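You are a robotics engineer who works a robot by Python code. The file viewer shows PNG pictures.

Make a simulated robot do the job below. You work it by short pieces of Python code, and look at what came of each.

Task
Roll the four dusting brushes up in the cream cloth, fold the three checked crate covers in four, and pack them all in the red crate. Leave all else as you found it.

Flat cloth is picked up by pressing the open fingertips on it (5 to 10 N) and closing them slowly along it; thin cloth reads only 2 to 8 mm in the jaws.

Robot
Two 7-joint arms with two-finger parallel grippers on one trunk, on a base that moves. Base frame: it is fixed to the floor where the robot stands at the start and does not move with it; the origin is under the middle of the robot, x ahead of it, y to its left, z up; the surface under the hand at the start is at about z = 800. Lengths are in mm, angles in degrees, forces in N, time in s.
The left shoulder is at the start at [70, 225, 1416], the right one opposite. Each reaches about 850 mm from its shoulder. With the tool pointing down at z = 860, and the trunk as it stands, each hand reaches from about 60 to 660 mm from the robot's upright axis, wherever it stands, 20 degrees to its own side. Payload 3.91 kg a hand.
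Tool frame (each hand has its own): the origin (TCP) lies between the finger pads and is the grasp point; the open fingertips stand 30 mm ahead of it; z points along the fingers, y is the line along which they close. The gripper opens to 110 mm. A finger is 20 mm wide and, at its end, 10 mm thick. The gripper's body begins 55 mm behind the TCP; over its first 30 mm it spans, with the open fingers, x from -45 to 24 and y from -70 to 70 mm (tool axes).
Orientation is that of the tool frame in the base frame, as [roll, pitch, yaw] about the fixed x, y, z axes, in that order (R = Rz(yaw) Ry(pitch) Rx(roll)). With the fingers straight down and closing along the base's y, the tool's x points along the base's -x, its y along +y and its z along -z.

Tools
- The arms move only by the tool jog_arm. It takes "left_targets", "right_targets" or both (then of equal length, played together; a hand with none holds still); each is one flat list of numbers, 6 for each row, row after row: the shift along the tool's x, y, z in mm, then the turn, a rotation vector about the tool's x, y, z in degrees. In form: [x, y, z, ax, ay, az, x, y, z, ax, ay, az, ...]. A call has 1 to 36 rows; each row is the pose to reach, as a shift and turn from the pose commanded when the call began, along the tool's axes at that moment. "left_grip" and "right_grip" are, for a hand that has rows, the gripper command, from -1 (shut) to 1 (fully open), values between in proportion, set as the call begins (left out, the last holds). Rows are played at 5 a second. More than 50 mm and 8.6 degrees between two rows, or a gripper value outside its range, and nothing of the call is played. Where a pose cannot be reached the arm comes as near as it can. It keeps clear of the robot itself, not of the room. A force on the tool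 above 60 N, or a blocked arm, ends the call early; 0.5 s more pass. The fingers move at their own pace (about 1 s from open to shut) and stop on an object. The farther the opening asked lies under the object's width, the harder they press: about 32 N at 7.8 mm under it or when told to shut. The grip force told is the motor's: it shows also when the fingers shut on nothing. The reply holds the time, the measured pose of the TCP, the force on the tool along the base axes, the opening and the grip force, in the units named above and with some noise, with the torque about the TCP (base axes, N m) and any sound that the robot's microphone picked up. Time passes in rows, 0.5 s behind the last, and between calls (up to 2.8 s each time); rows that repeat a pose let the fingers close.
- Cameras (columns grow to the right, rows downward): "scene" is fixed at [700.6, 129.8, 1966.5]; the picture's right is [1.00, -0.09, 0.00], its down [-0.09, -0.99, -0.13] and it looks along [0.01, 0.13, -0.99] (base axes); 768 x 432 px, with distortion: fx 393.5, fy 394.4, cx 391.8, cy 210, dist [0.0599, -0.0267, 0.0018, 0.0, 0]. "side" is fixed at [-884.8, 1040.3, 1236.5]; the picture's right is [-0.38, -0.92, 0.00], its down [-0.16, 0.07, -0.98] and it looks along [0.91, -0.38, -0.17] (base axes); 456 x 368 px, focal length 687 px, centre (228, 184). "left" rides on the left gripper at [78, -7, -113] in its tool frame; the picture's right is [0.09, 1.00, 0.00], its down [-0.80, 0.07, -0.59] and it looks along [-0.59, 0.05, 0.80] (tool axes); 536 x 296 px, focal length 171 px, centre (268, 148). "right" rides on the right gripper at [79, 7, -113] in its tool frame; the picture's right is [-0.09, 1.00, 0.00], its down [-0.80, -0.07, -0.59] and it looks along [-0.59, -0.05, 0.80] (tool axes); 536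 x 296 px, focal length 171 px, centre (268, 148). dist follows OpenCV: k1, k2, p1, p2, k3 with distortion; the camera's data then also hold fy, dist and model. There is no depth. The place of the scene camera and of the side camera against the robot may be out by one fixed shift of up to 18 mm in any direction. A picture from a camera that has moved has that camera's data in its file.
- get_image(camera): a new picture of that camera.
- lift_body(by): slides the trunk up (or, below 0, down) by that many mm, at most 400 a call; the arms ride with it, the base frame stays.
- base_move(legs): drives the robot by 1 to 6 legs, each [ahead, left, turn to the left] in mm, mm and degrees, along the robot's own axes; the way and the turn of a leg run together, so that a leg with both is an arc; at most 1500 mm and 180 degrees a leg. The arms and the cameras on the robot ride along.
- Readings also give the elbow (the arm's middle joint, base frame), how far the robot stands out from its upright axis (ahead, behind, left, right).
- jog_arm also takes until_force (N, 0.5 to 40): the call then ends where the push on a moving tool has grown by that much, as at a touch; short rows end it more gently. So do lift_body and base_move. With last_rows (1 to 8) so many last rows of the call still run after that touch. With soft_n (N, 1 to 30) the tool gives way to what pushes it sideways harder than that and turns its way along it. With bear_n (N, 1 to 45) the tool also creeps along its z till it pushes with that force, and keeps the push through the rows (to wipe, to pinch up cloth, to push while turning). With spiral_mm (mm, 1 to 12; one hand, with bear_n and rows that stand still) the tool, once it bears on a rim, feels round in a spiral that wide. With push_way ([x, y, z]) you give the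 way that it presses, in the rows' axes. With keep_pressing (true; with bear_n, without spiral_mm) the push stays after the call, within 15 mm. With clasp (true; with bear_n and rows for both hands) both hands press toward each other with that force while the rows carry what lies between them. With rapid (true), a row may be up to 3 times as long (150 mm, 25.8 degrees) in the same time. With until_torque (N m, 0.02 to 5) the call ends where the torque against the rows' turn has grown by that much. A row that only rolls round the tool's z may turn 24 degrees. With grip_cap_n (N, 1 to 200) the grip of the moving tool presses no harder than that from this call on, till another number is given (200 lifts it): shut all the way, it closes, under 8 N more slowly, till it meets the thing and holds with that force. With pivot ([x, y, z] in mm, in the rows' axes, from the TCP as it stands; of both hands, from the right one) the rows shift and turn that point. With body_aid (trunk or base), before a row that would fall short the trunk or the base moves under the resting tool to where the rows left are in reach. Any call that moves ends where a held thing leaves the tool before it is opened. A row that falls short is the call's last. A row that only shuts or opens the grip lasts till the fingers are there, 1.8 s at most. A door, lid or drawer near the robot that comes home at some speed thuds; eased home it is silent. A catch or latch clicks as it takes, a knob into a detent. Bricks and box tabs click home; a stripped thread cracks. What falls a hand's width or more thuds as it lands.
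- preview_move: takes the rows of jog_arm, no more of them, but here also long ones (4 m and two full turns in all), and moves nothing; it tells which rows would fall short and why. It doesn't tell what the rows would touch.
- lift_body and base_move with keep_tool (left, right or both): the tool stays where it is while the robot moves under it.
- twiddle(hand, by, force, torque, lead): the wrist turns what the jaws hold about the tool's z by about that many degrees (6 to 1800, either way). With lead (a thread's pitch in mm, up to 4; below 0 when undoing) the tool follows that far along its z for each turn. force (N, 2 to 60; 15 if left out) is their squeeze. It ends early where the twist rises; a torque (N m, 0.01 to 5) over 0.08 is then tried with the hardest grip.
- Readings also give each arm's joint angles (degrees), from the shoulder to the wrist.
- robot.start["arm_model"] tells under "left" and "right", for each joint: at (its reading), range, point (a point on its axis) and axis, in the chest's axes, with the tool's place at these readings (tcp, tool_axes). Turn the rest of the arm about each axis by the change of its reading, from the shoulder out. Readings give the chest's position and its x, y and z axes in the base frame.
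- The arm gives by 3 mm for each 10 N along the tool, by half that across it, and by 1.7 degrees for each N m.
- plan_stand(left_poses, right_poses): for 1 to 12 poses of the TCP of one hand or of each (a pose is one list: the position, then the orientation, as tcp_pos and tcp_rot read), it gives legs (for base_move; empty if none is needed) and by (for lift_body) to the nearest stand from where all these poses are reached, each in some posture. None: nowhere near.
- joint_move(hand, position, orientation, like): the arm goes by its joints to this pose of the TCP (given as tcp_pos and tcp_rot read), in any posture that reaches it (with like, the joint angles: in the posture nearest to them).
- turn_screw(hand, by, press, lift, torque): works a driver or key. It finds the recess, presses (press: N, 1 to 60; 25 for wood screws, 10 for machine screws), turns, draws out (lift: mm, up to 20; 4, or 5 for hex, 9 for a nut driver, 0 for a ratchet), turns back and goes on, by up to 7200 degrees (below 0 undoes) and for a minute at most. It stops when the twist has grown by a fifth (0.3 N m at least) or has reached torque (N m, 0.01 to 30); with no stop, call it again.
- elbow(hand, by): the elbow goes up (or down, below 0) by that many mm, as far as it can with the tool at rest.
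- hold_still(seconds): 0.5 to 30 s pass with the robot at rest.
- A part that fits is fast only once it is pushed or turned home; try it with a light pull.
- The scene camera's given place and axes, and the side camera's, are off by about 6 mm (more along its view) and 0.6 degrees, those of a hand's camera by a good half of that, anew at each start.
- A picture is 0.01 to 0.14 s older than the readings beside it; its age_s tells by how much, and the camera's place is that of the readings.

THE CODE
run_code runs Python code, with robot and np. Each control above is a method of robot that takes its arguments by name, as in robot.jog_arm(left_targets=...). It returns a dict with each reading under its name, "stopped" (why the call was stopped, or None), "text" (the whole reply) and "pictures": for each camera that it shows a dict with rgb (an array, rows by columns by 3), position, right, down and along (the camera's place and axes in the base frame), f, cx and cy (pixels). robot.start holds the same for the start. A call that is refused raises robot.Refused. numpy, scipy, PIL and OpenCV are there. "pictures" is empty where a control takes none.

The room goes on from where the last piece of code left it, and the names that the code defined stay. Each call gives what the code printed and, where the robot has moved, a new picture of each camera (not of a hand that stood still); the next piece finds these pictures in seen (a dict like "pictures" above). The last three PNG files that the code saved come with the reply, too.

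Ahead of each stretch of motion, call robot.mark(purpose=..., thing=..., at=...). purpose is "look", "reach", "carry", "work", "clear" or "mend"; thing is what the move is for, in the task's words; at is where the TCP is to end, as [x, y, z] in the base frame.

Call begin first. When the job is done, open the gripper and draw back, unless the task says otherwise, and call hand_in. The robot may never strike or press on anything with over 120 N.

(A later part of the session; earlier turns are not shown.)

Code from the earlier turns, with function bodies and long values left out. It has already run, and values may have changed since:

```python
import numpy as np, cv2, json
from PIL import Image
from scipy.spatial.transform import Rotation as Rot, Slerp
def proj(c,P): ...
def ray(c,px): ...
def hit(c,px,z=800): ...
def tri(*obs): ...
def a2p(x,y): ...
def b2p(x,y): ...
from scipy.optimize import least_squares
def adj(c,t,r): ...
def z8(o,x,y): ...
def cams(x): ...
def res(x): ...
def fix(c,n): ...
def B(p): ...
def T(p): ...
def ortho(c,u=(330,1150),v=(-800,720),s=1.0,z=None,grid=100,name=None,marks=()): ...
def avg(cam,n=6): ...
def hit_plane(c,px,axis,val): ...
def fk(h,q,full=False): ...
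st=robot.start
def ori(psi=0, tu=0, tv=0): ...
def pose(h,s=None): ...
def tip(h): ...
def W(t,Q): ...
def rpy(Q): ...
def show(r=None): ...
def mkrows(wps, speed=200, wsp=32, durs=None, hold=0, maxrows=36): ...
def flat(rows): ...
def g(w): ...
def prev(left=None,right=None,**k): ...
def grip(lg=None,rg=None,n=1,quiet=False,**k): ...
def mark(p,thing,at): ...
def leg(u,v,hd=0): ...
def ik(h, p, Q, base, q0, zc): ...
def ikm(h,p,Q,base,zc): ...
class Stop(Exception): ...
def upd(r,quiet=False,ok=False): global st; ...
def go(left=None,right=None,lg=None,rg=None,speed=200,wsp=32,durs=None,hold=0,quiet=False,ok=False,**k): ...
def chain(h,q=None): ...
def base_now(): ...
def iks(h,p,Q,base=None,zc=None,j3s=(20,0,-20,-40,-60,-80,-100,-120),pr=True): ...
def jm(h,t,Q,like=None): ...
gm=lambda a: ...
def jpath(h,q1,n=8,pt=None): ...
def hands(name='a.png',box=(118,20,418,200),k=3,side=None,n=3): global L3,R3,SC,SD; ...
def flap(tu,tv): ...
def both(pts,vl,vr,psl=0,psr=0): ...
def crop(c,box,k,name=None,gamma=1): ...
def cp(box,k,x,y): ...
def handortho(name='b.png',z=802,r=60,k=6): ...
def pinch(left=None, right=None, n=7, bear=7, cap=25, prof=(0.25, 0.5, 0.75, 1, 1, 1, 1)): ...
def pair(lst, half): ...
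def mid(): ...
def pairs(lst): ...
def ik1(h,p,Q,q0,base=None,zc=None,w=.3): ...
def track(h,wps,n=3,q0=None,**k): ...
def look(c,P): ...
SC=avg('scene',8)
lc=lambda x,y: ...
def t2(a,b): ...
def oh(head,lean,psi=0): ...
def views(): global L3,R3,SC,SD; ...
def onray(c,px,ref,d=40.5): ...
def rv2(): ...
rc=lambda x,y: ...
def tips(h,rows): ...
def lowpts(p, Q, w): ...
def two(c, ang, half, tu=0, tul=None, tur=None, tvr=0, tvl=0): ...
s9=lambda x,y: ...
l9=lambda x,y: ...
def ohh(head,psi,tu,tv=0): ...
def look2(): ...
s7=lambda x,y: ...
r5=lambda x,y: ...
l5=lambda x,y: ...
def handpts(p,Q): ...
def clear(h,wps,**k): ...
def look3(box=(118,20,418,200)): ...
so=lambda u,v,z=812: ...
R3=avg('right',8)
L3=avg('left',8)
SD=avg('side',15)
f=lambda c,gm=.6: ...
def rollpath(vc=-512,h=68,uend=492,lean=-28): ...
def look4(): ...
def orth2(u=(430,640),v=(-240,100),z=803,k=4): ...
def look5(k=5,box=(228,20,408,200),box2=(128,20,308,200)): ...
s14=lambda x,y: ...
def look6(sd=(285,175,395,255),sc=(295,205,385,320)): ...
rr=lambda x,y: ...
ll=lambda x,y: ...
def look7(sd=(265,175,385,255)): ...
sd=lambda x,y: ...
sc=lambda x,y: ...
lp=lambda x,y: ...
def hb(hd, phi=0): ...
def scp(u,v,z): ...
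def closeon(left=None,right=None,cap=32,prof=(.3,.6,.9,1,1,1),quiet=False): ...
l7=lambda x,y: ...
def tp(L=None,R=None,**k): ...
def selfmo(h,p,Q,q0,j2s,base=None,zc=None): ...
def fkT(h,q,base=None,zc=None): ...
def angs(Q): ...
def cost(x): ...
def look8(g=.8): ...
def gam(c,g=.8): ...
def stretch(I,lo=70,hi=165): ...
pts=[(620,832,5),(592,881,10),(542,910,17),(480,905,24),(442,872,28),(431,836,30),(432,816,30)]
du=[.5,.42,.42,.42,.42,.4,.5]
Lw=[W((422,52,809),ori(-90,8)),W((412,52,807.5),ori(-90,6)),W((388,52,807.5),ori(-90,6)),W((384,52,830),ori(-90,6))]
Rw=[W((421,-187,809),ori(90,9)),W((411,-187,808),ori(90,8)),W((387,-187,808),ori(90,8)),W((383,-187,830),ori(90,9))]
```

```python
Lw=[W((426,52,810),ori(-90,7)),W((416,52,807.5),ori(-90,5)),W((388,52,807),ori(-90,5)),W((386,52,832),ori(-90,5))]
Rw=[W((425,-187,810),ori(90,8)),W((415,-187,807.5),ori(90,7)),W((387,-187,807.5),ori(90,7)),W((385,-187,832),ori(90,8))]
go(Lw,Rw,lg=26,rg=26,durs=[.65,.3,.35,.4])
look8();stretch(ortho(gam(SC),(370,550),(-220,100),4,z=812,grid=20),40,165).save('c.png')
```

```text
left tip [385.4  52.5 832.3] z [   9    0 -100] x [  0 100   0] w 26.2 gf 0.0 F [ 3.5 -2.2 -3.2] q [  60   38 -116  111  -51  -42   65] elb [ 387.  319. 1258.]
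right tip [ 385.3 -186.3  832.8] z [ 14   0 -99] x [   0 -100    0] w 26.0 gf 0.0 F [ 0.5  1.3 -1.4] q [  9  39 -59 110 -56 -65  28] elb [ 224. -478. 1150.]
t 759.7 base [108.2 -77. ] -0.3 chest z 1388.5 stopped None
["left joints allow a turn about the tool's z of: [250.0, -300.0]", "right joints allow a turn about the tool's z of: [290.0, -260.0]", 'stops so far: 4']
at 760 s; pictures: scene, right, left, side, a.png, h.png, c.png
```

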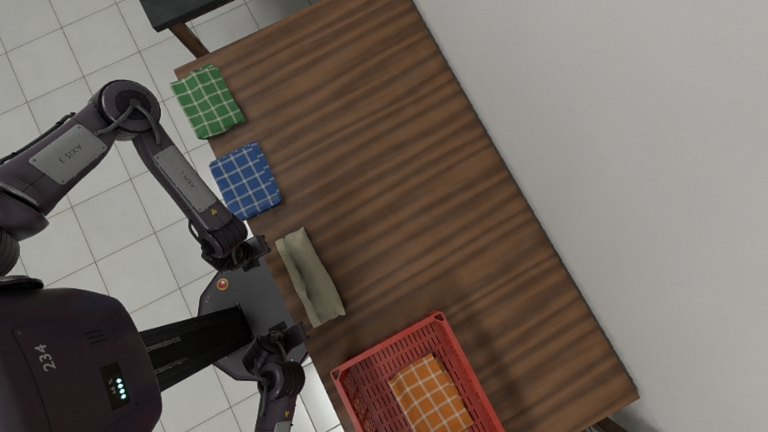

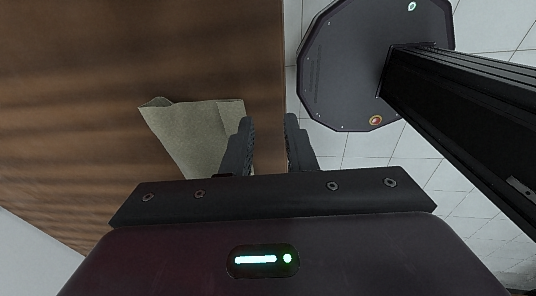

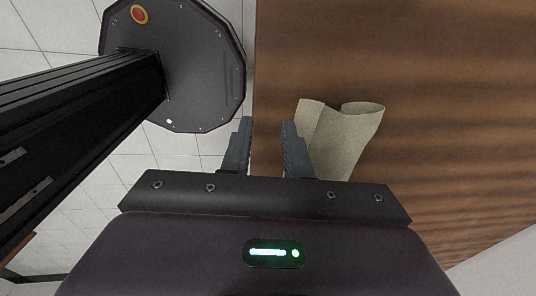

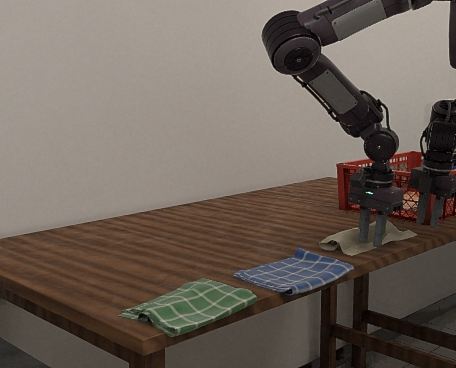

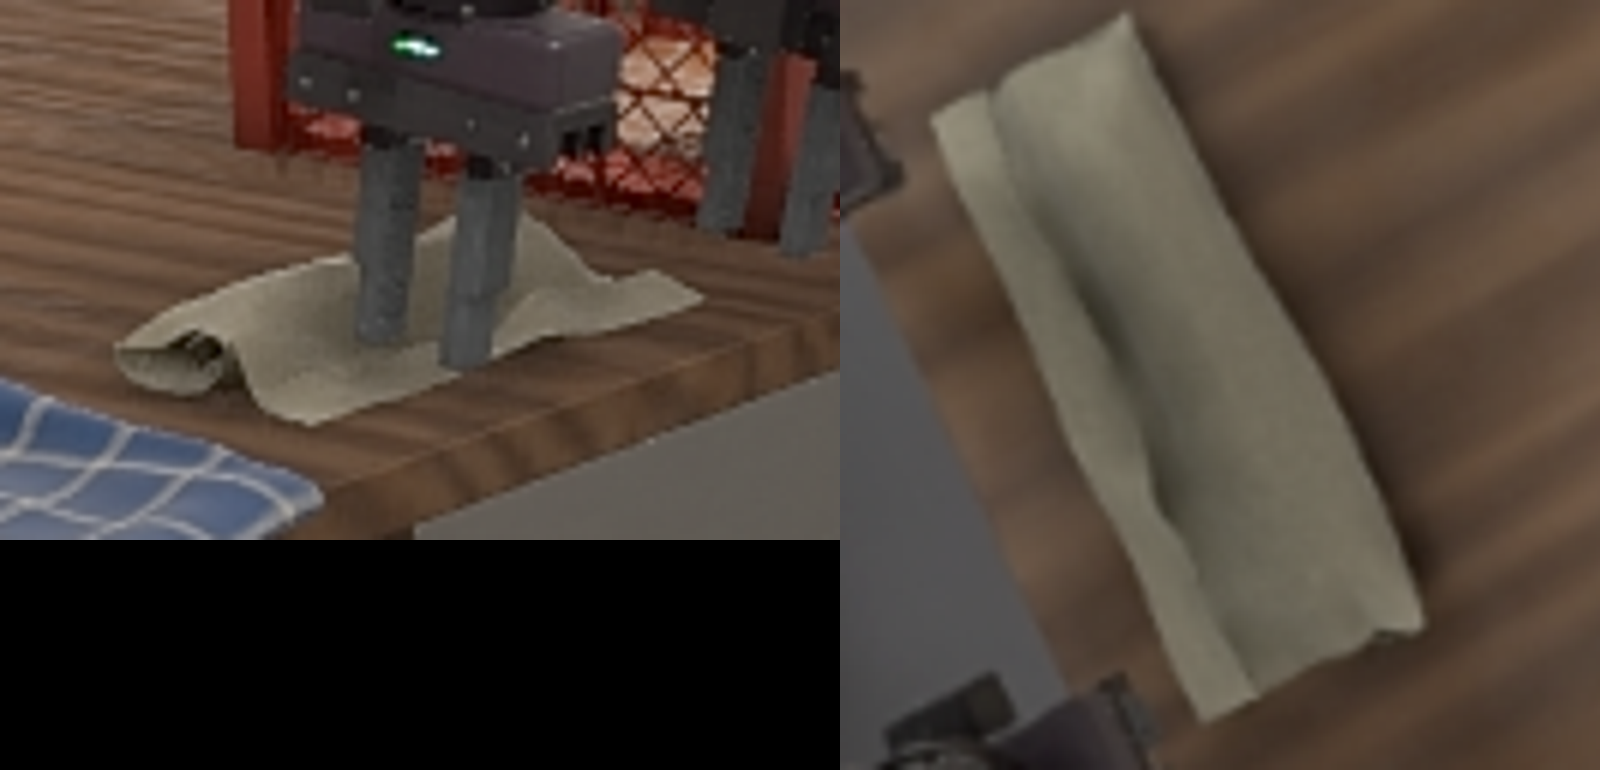

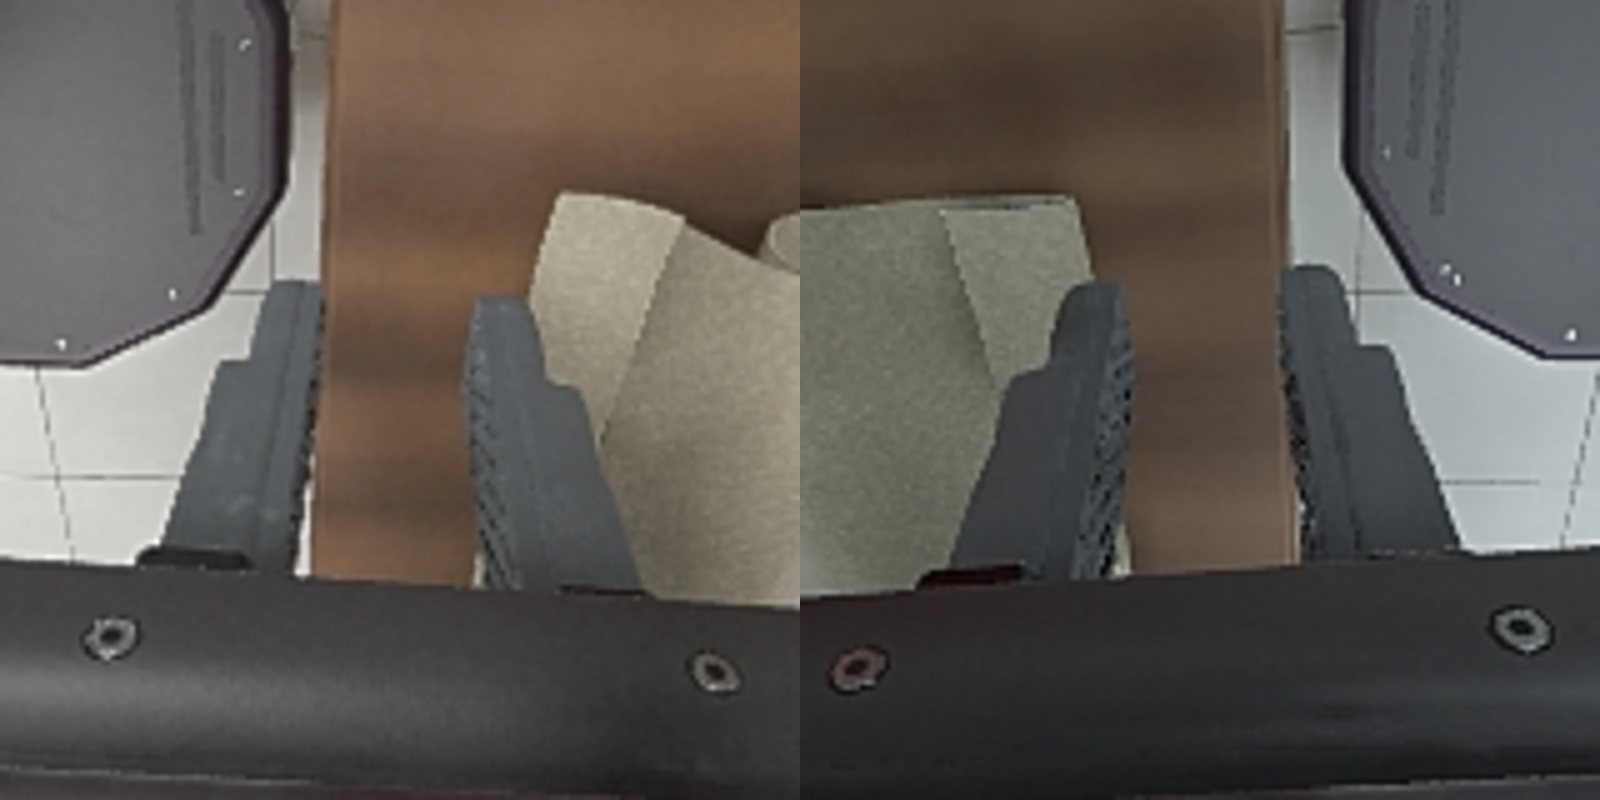

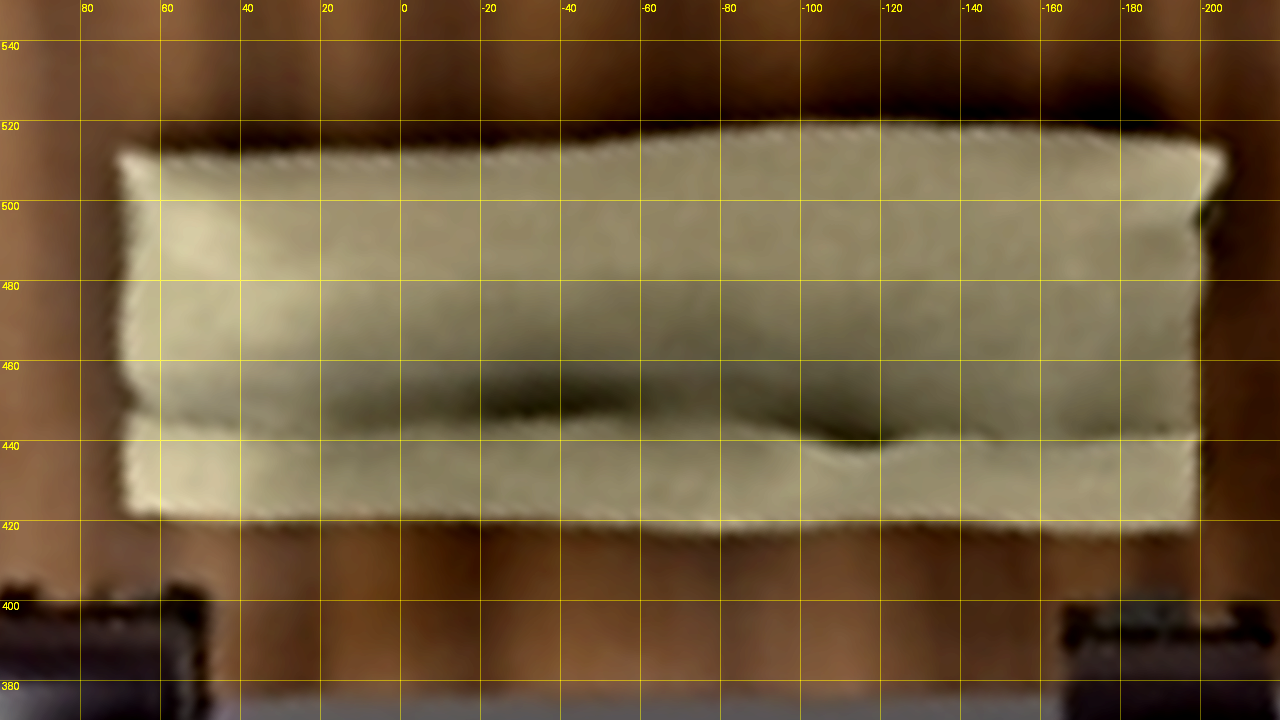

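```python
p,Q=pose('right');q=np.array(st['right_joint angles'])
def selfmo3(h,p,Q,q0,j3s,base=None,zc=None):
    base=base or base_now();zc=zc or st['chest position'][2]
    C=Rot.from_euler('z',base[2],degrees=True).as_matrix();o=np.array([base[0],base[1],zc])+C@[4,2,0]
    pc=C.T@(p-o);Qc=C.T@Q;q=np.array(q0,float)
    for j in j3s:
        def f_(x):
            P,M=fk(h,x);return np.r_[P-pc,Rot.from_matrix(M@Qc.T).as_rotvec(degrees=True)*5,(x[2]-j)*2,(x-q)*.005]
        s=least_squares(f_,q,max_nfev=80);q=s.x
        print('  ',q.round().astype(int),round(np.linalg.norm(s.fun[:7]),1),(C@fk(h,q,True)[2][3]+o).round())
    return q
print('now');qh=selfmo3('right',p,Q,q,[-60,-75,-90,-105,-120])
print('grip');selfmo3('right',*W((489,-138,807),ori(90,0)),q,[-40,-60,-80,-100,-120])
print('crate');selfmo3('right',*W((504,-580,818),ori(90,-18)),qh,[-130,-115,-100,-85,-70,-50],base=(150,-505,0))
```

```text
now
   [ 11  39 -60 109 -58 -65  30] 0.0 [ 231. -478. 1149.]
   [ 24  41 -75 109 -59 -60  42] 0.0 [ 279. -485. 1171.]
   [ 37  40 -90 109 -58 -54  52] 0.0 [ 323. -483. 1195.]
   [  50   37 -105  110  -55  -49   61] 0.0 [ 365. -472. 1224.]
   [  63   32 -120  110  -51  -44   70] 0.0 [ 407. -448. 1258.]
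grip
   [ 16  13 -40  78 -70 -69  15] 0.0 [ 273. -358. 1108.]
   [ 29  19 -60  77 -72 -54  33] 0.0 [ 326. -385. 1140.]
   [ 42  21 -80  78 -68 -40  44] 0.0 [ 371. -396. 1178.]
   [  55   20 -100   80  -62  -28   55] 0.0 [ 412. -390. 1222.]
   [  69   15 -120   82  -52  -16   67] 0.0 [ 447. -365. 1272.]
crate
   [  75    9 -130   76  -52   12   69] 0.0 [ 505. -765. 1300.]
   [  67   14 -115   72  -64    3   60] 0.0 [ 488. -787. 1265.]
   [  58   17 -100   69  -73   -8   53] 0.0 [ 468. -798. 1231.]
   [ 50  17 -85  67 -80 -19  47] 0.0 [ 444. -800. 1200.]
   [ 41  16 -70  64 -86 -31  42] 0.0 [ 420. -794. 1173.]
   [ 32  11 -50  61 -93 -48  37] 0.0 [ 389. -774. 1143.]
at 760 s; pictures: none, as the robot has not moved
```

```python
mark('reach','cream roll',(488,-138,842))
upd(robot.elbow(hand='right',by=105),quiet=True)
Lw=[W((420,35,862),ori(-90,4)),W((478,4,862),ori(-90,0)),W((487,-2,838),ori(-90,0)),W((487,-2,818),ori(-90,0))]
Rw=[W((420,-172,866),ori(90,6)),W((480,-143,866),ori(90,0)),W((490,-137,840),ori(90,0)),W((490,-137,818),ori(90,0))]
go(Lw,Rw,lg=72,rg=74,durs=[.45,.45,.35,.45])
look8();handortho('b.png',z=812,r=60,k=6)
```

```text
left tip [487.7  -2.3 817.1] z [  -1    0 -100] x [  0 100   0] w 72.4 gf 0.0 F [ 2.9 -1.1 -0.2] q [  63   22 -109   86  -59  -23   61] elb [ 427.  244. 1253.]
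right tip [ 490.7 -138.   817.3] z [   0    0 -100] x [   0 -100    0] w 73.7 gf 0.1 F [0.3 0.4 2.5] q [  63   19 -109   84  -59  -22   62] elb [ 430. -384. 1253.]
t 763.9 base [108.1 -77. ] -0.3 chest z 1388.2 stopped None
["left joints allow a turn about the tool's z of: [250.0, -290.0]", "right joints allow a turn about the tool's z of: [290.0, -260.0]", 'stops so far: 4']
at 764 s; pictures: scene, right, left, side, a.png, h.png, b.png
```

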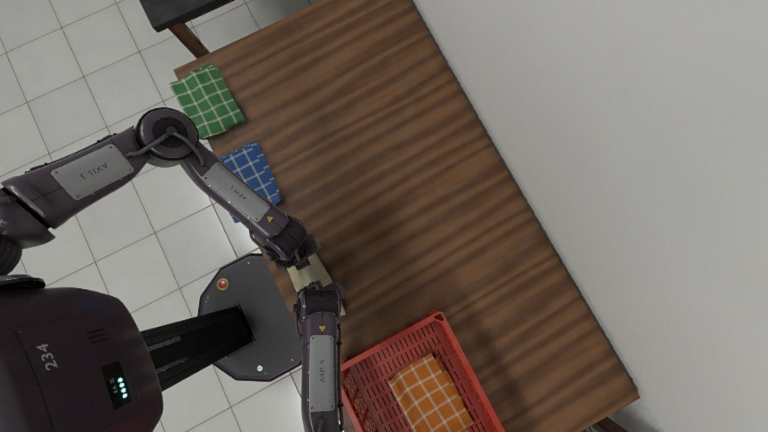

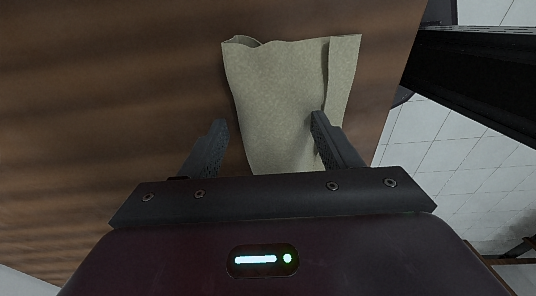

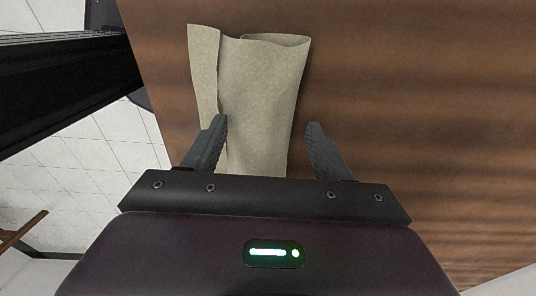

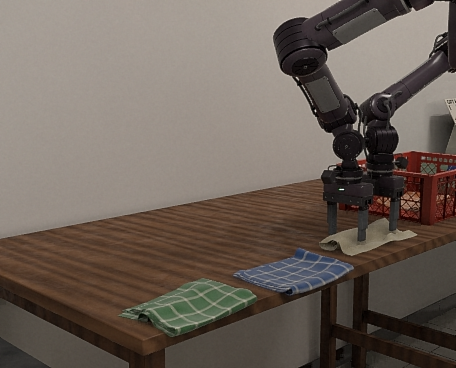

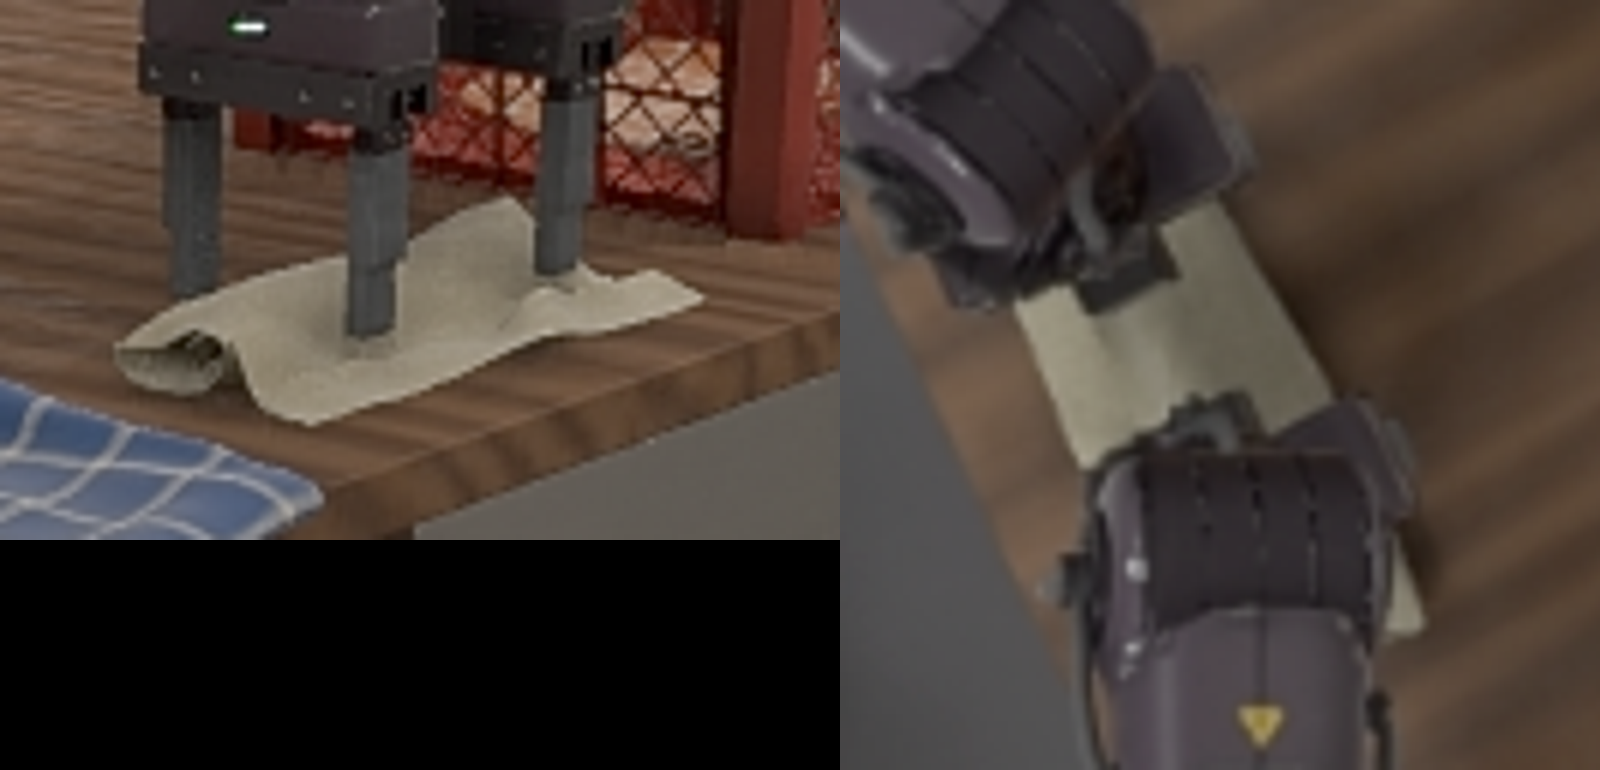

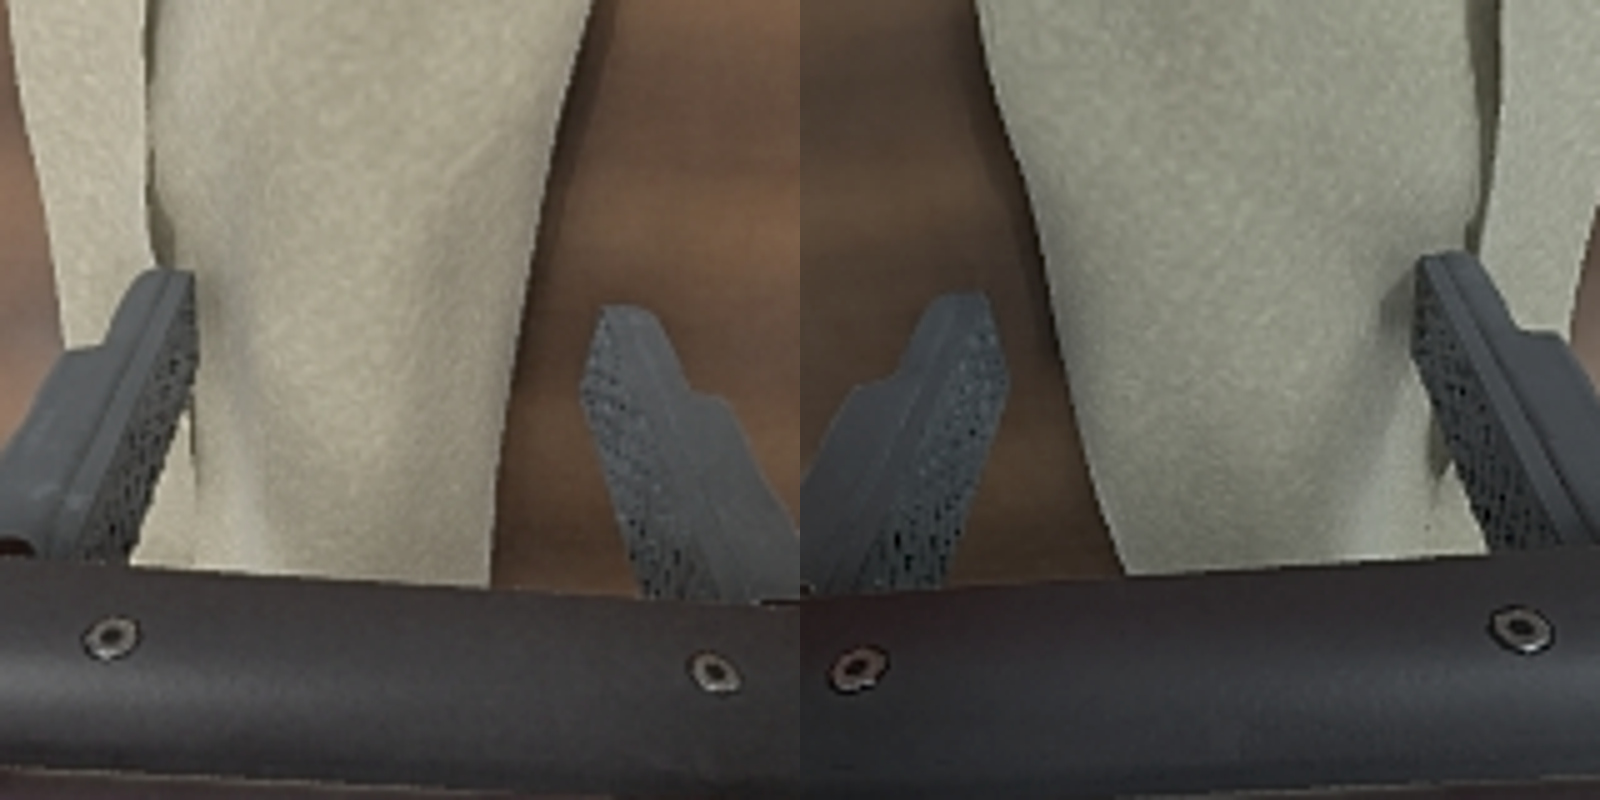

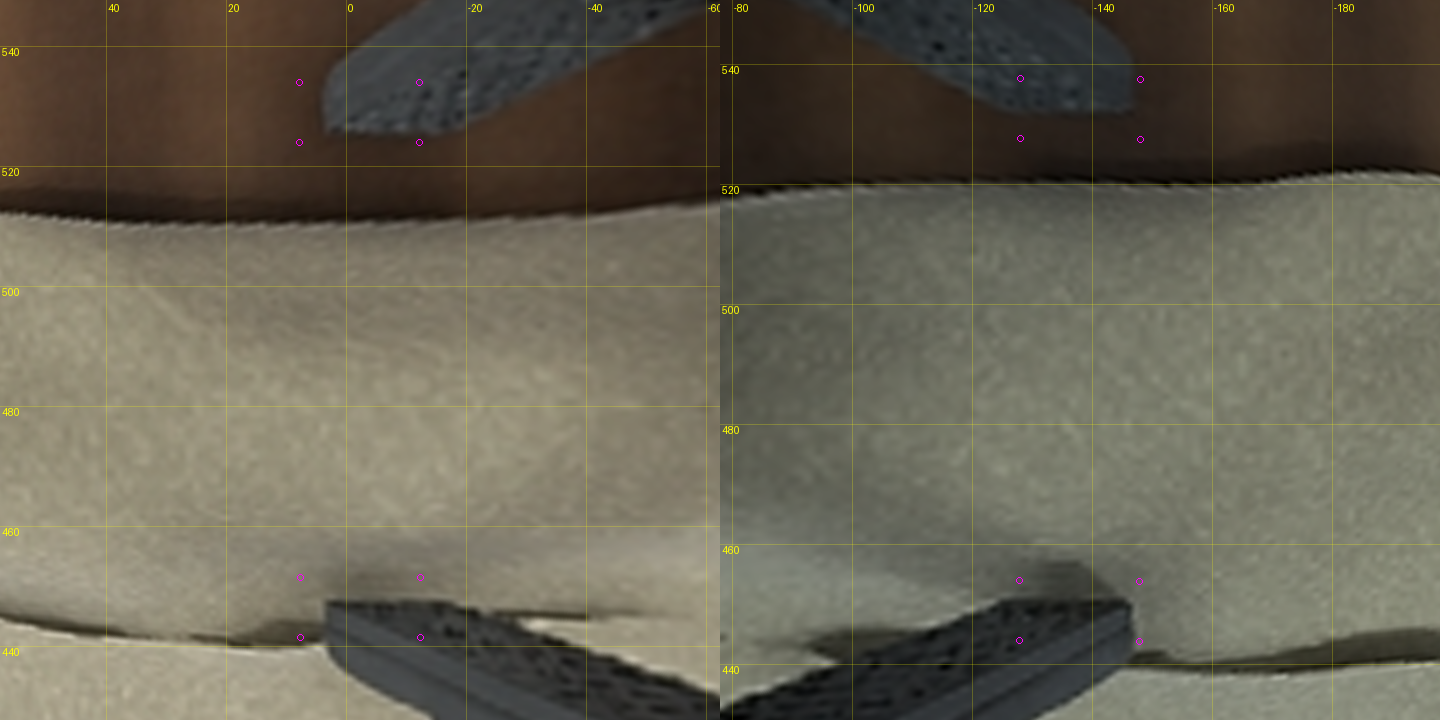

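```python
go([W((485,-2,807.3),ori(-90,0))],[W((488,-138,807),ori(90,0))],durs=[.55],quiet=True)
grip(lg=0,rg=0,n=1,grip_cap_n=6)
look8()
I=Image.new('RGB',(1600,1000));I.paste(crop(L3,(168,10,368,200),4,None,.8),(0,0));I.paste(crop(R3,(168,10,368,200),4,None,.8),(800,0));I.save('h.png')
```

```text
left tip [484.2  -2.2 808. ] z [   0    0 -100] x [  0 100   0] w 37.0 gf 6.6 F [ 2.4 -0.2 -2.1] q [  62   22 -109   85  -57  -24   60] elb [ 424.  243. 1247.]
right tip [ 486.9 -138.   808.3] z [   0    0 -100] x [   0 -100    0] w 37.4 gf 7.7 F [-0.6  1.4  2.2] q [  62   19 -110   83  -58  -22   61] elb [ 428. -383. 1247.]
t 768.1 base [108.1 -77. ] -0.3 chest z 1388.3 stopped None
["left joints allow a turn about the tool's z of: [250.0, -290.0]", "right joints allow a turn about the tool's z of: [280.0, -260.0]", 'stops so far: 4']
at 768 s; pictures: scene, right, left, side, a.png, h.png
```

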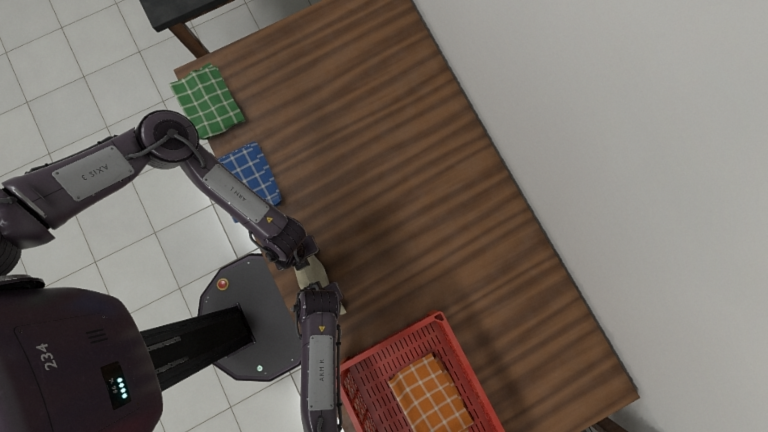

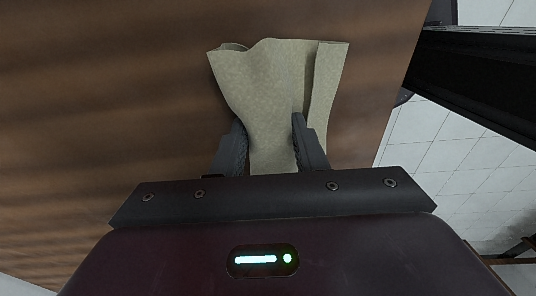

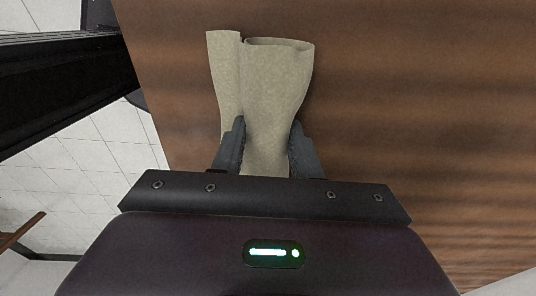

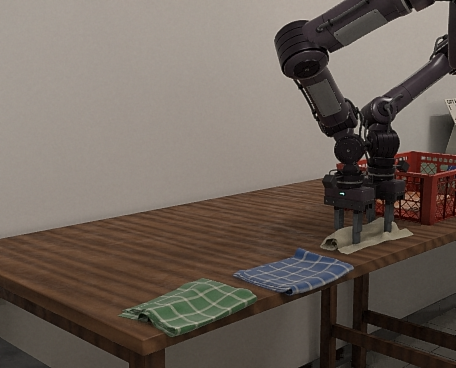

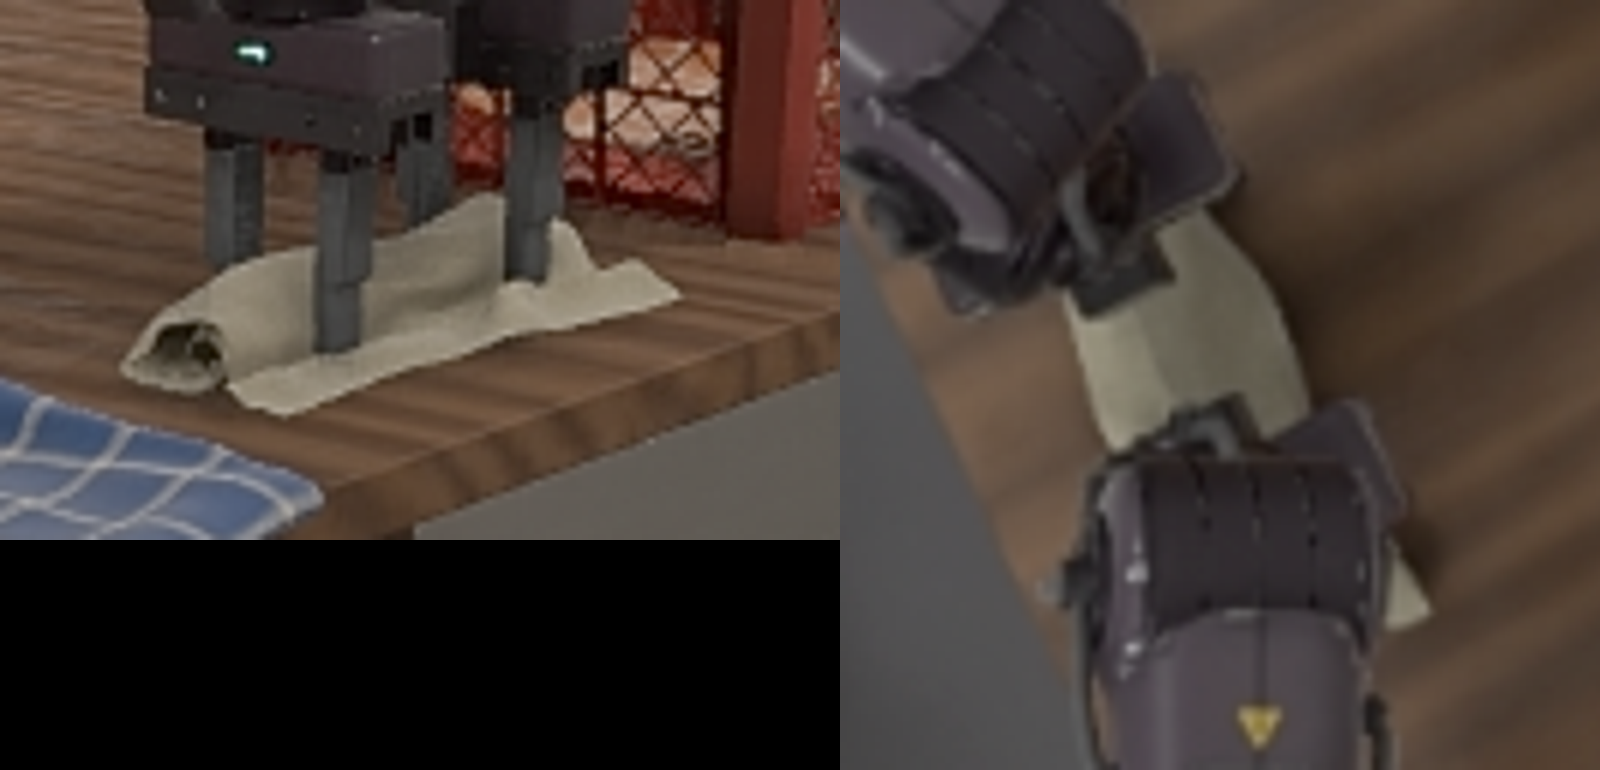

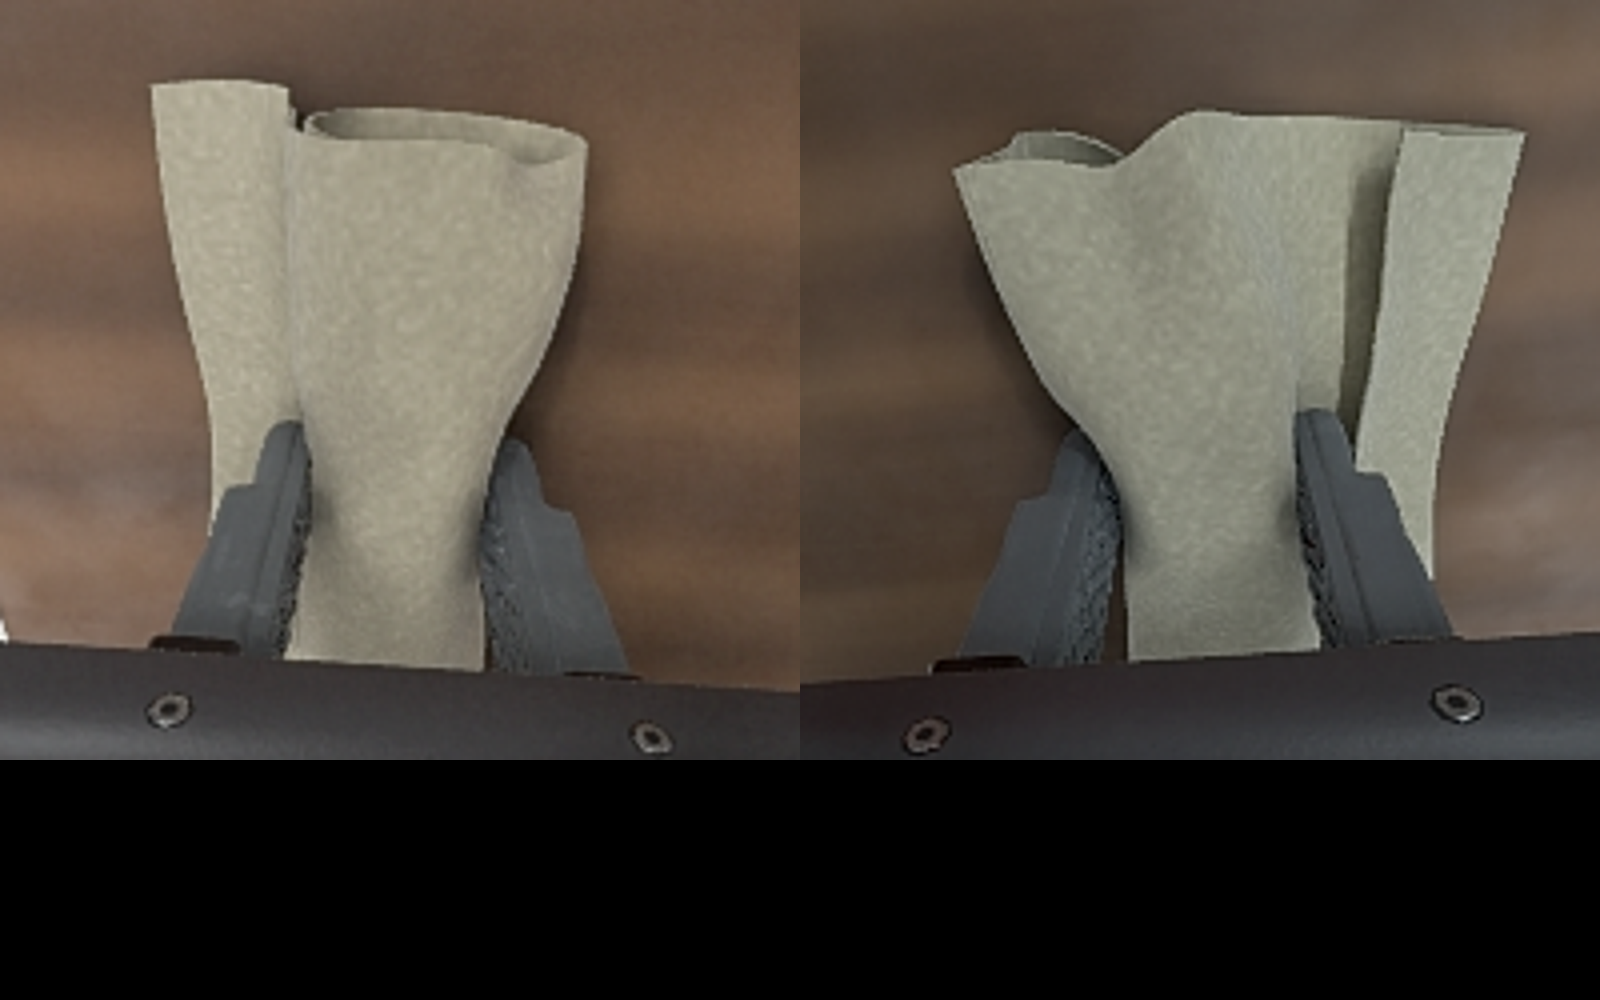

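```python
mark('carry','cream roll',(486,-2,905))
go([W((484.5,-2.2,822),ori(-90,0)),W((486,-2.2,875),ori(-90,3))],[W((487,-138,822),ori(90,0)),W((488.5,-138,875),ori(90,3))],durs=[.5,.7])
look8();crop(SD,(300,175,420,265),10,'c.png',.7)
I=Image.new('RGB',(1600,760));I.paste(crop(L3,(168,10,368,200),4,None,.8),(0,0));I.paste(crop(R3,(168,10,368,200),4,None,.8),(800,0));I.save('h.png')
```

```text
left tip [486.9  -1.9 874.5] z [   6    0 -100] x [  1 100   0] w 36.3 gf 5.4 F [ 3.1 -1.4 -3.9] q [  67   27 -105   98  -65  -27   68] elb [ 430.  265. 1276.]
right tip [ 489.7 -137.8  874.3] z [   6   -1 -100] x [   0 -100    1] w 37.2 gf 7.0 F [-0.7  2.1 -1.2] q [  68   23 -107   96  -65  -26   70] elb [ 437. -402. 1279.]
t 770.0 base [108.2 -77. ] -0.3 chest z 1388.6 stopped None
["left joints allow a turn about the tool's z of: [260.0, -120.0]", "right joints allow a turn about the tool's z of: [110.0, -260.0]", 'stops so far: 4']
at 771 s; pictures: scene, right, left, side, a.png, c.png, h.png
```

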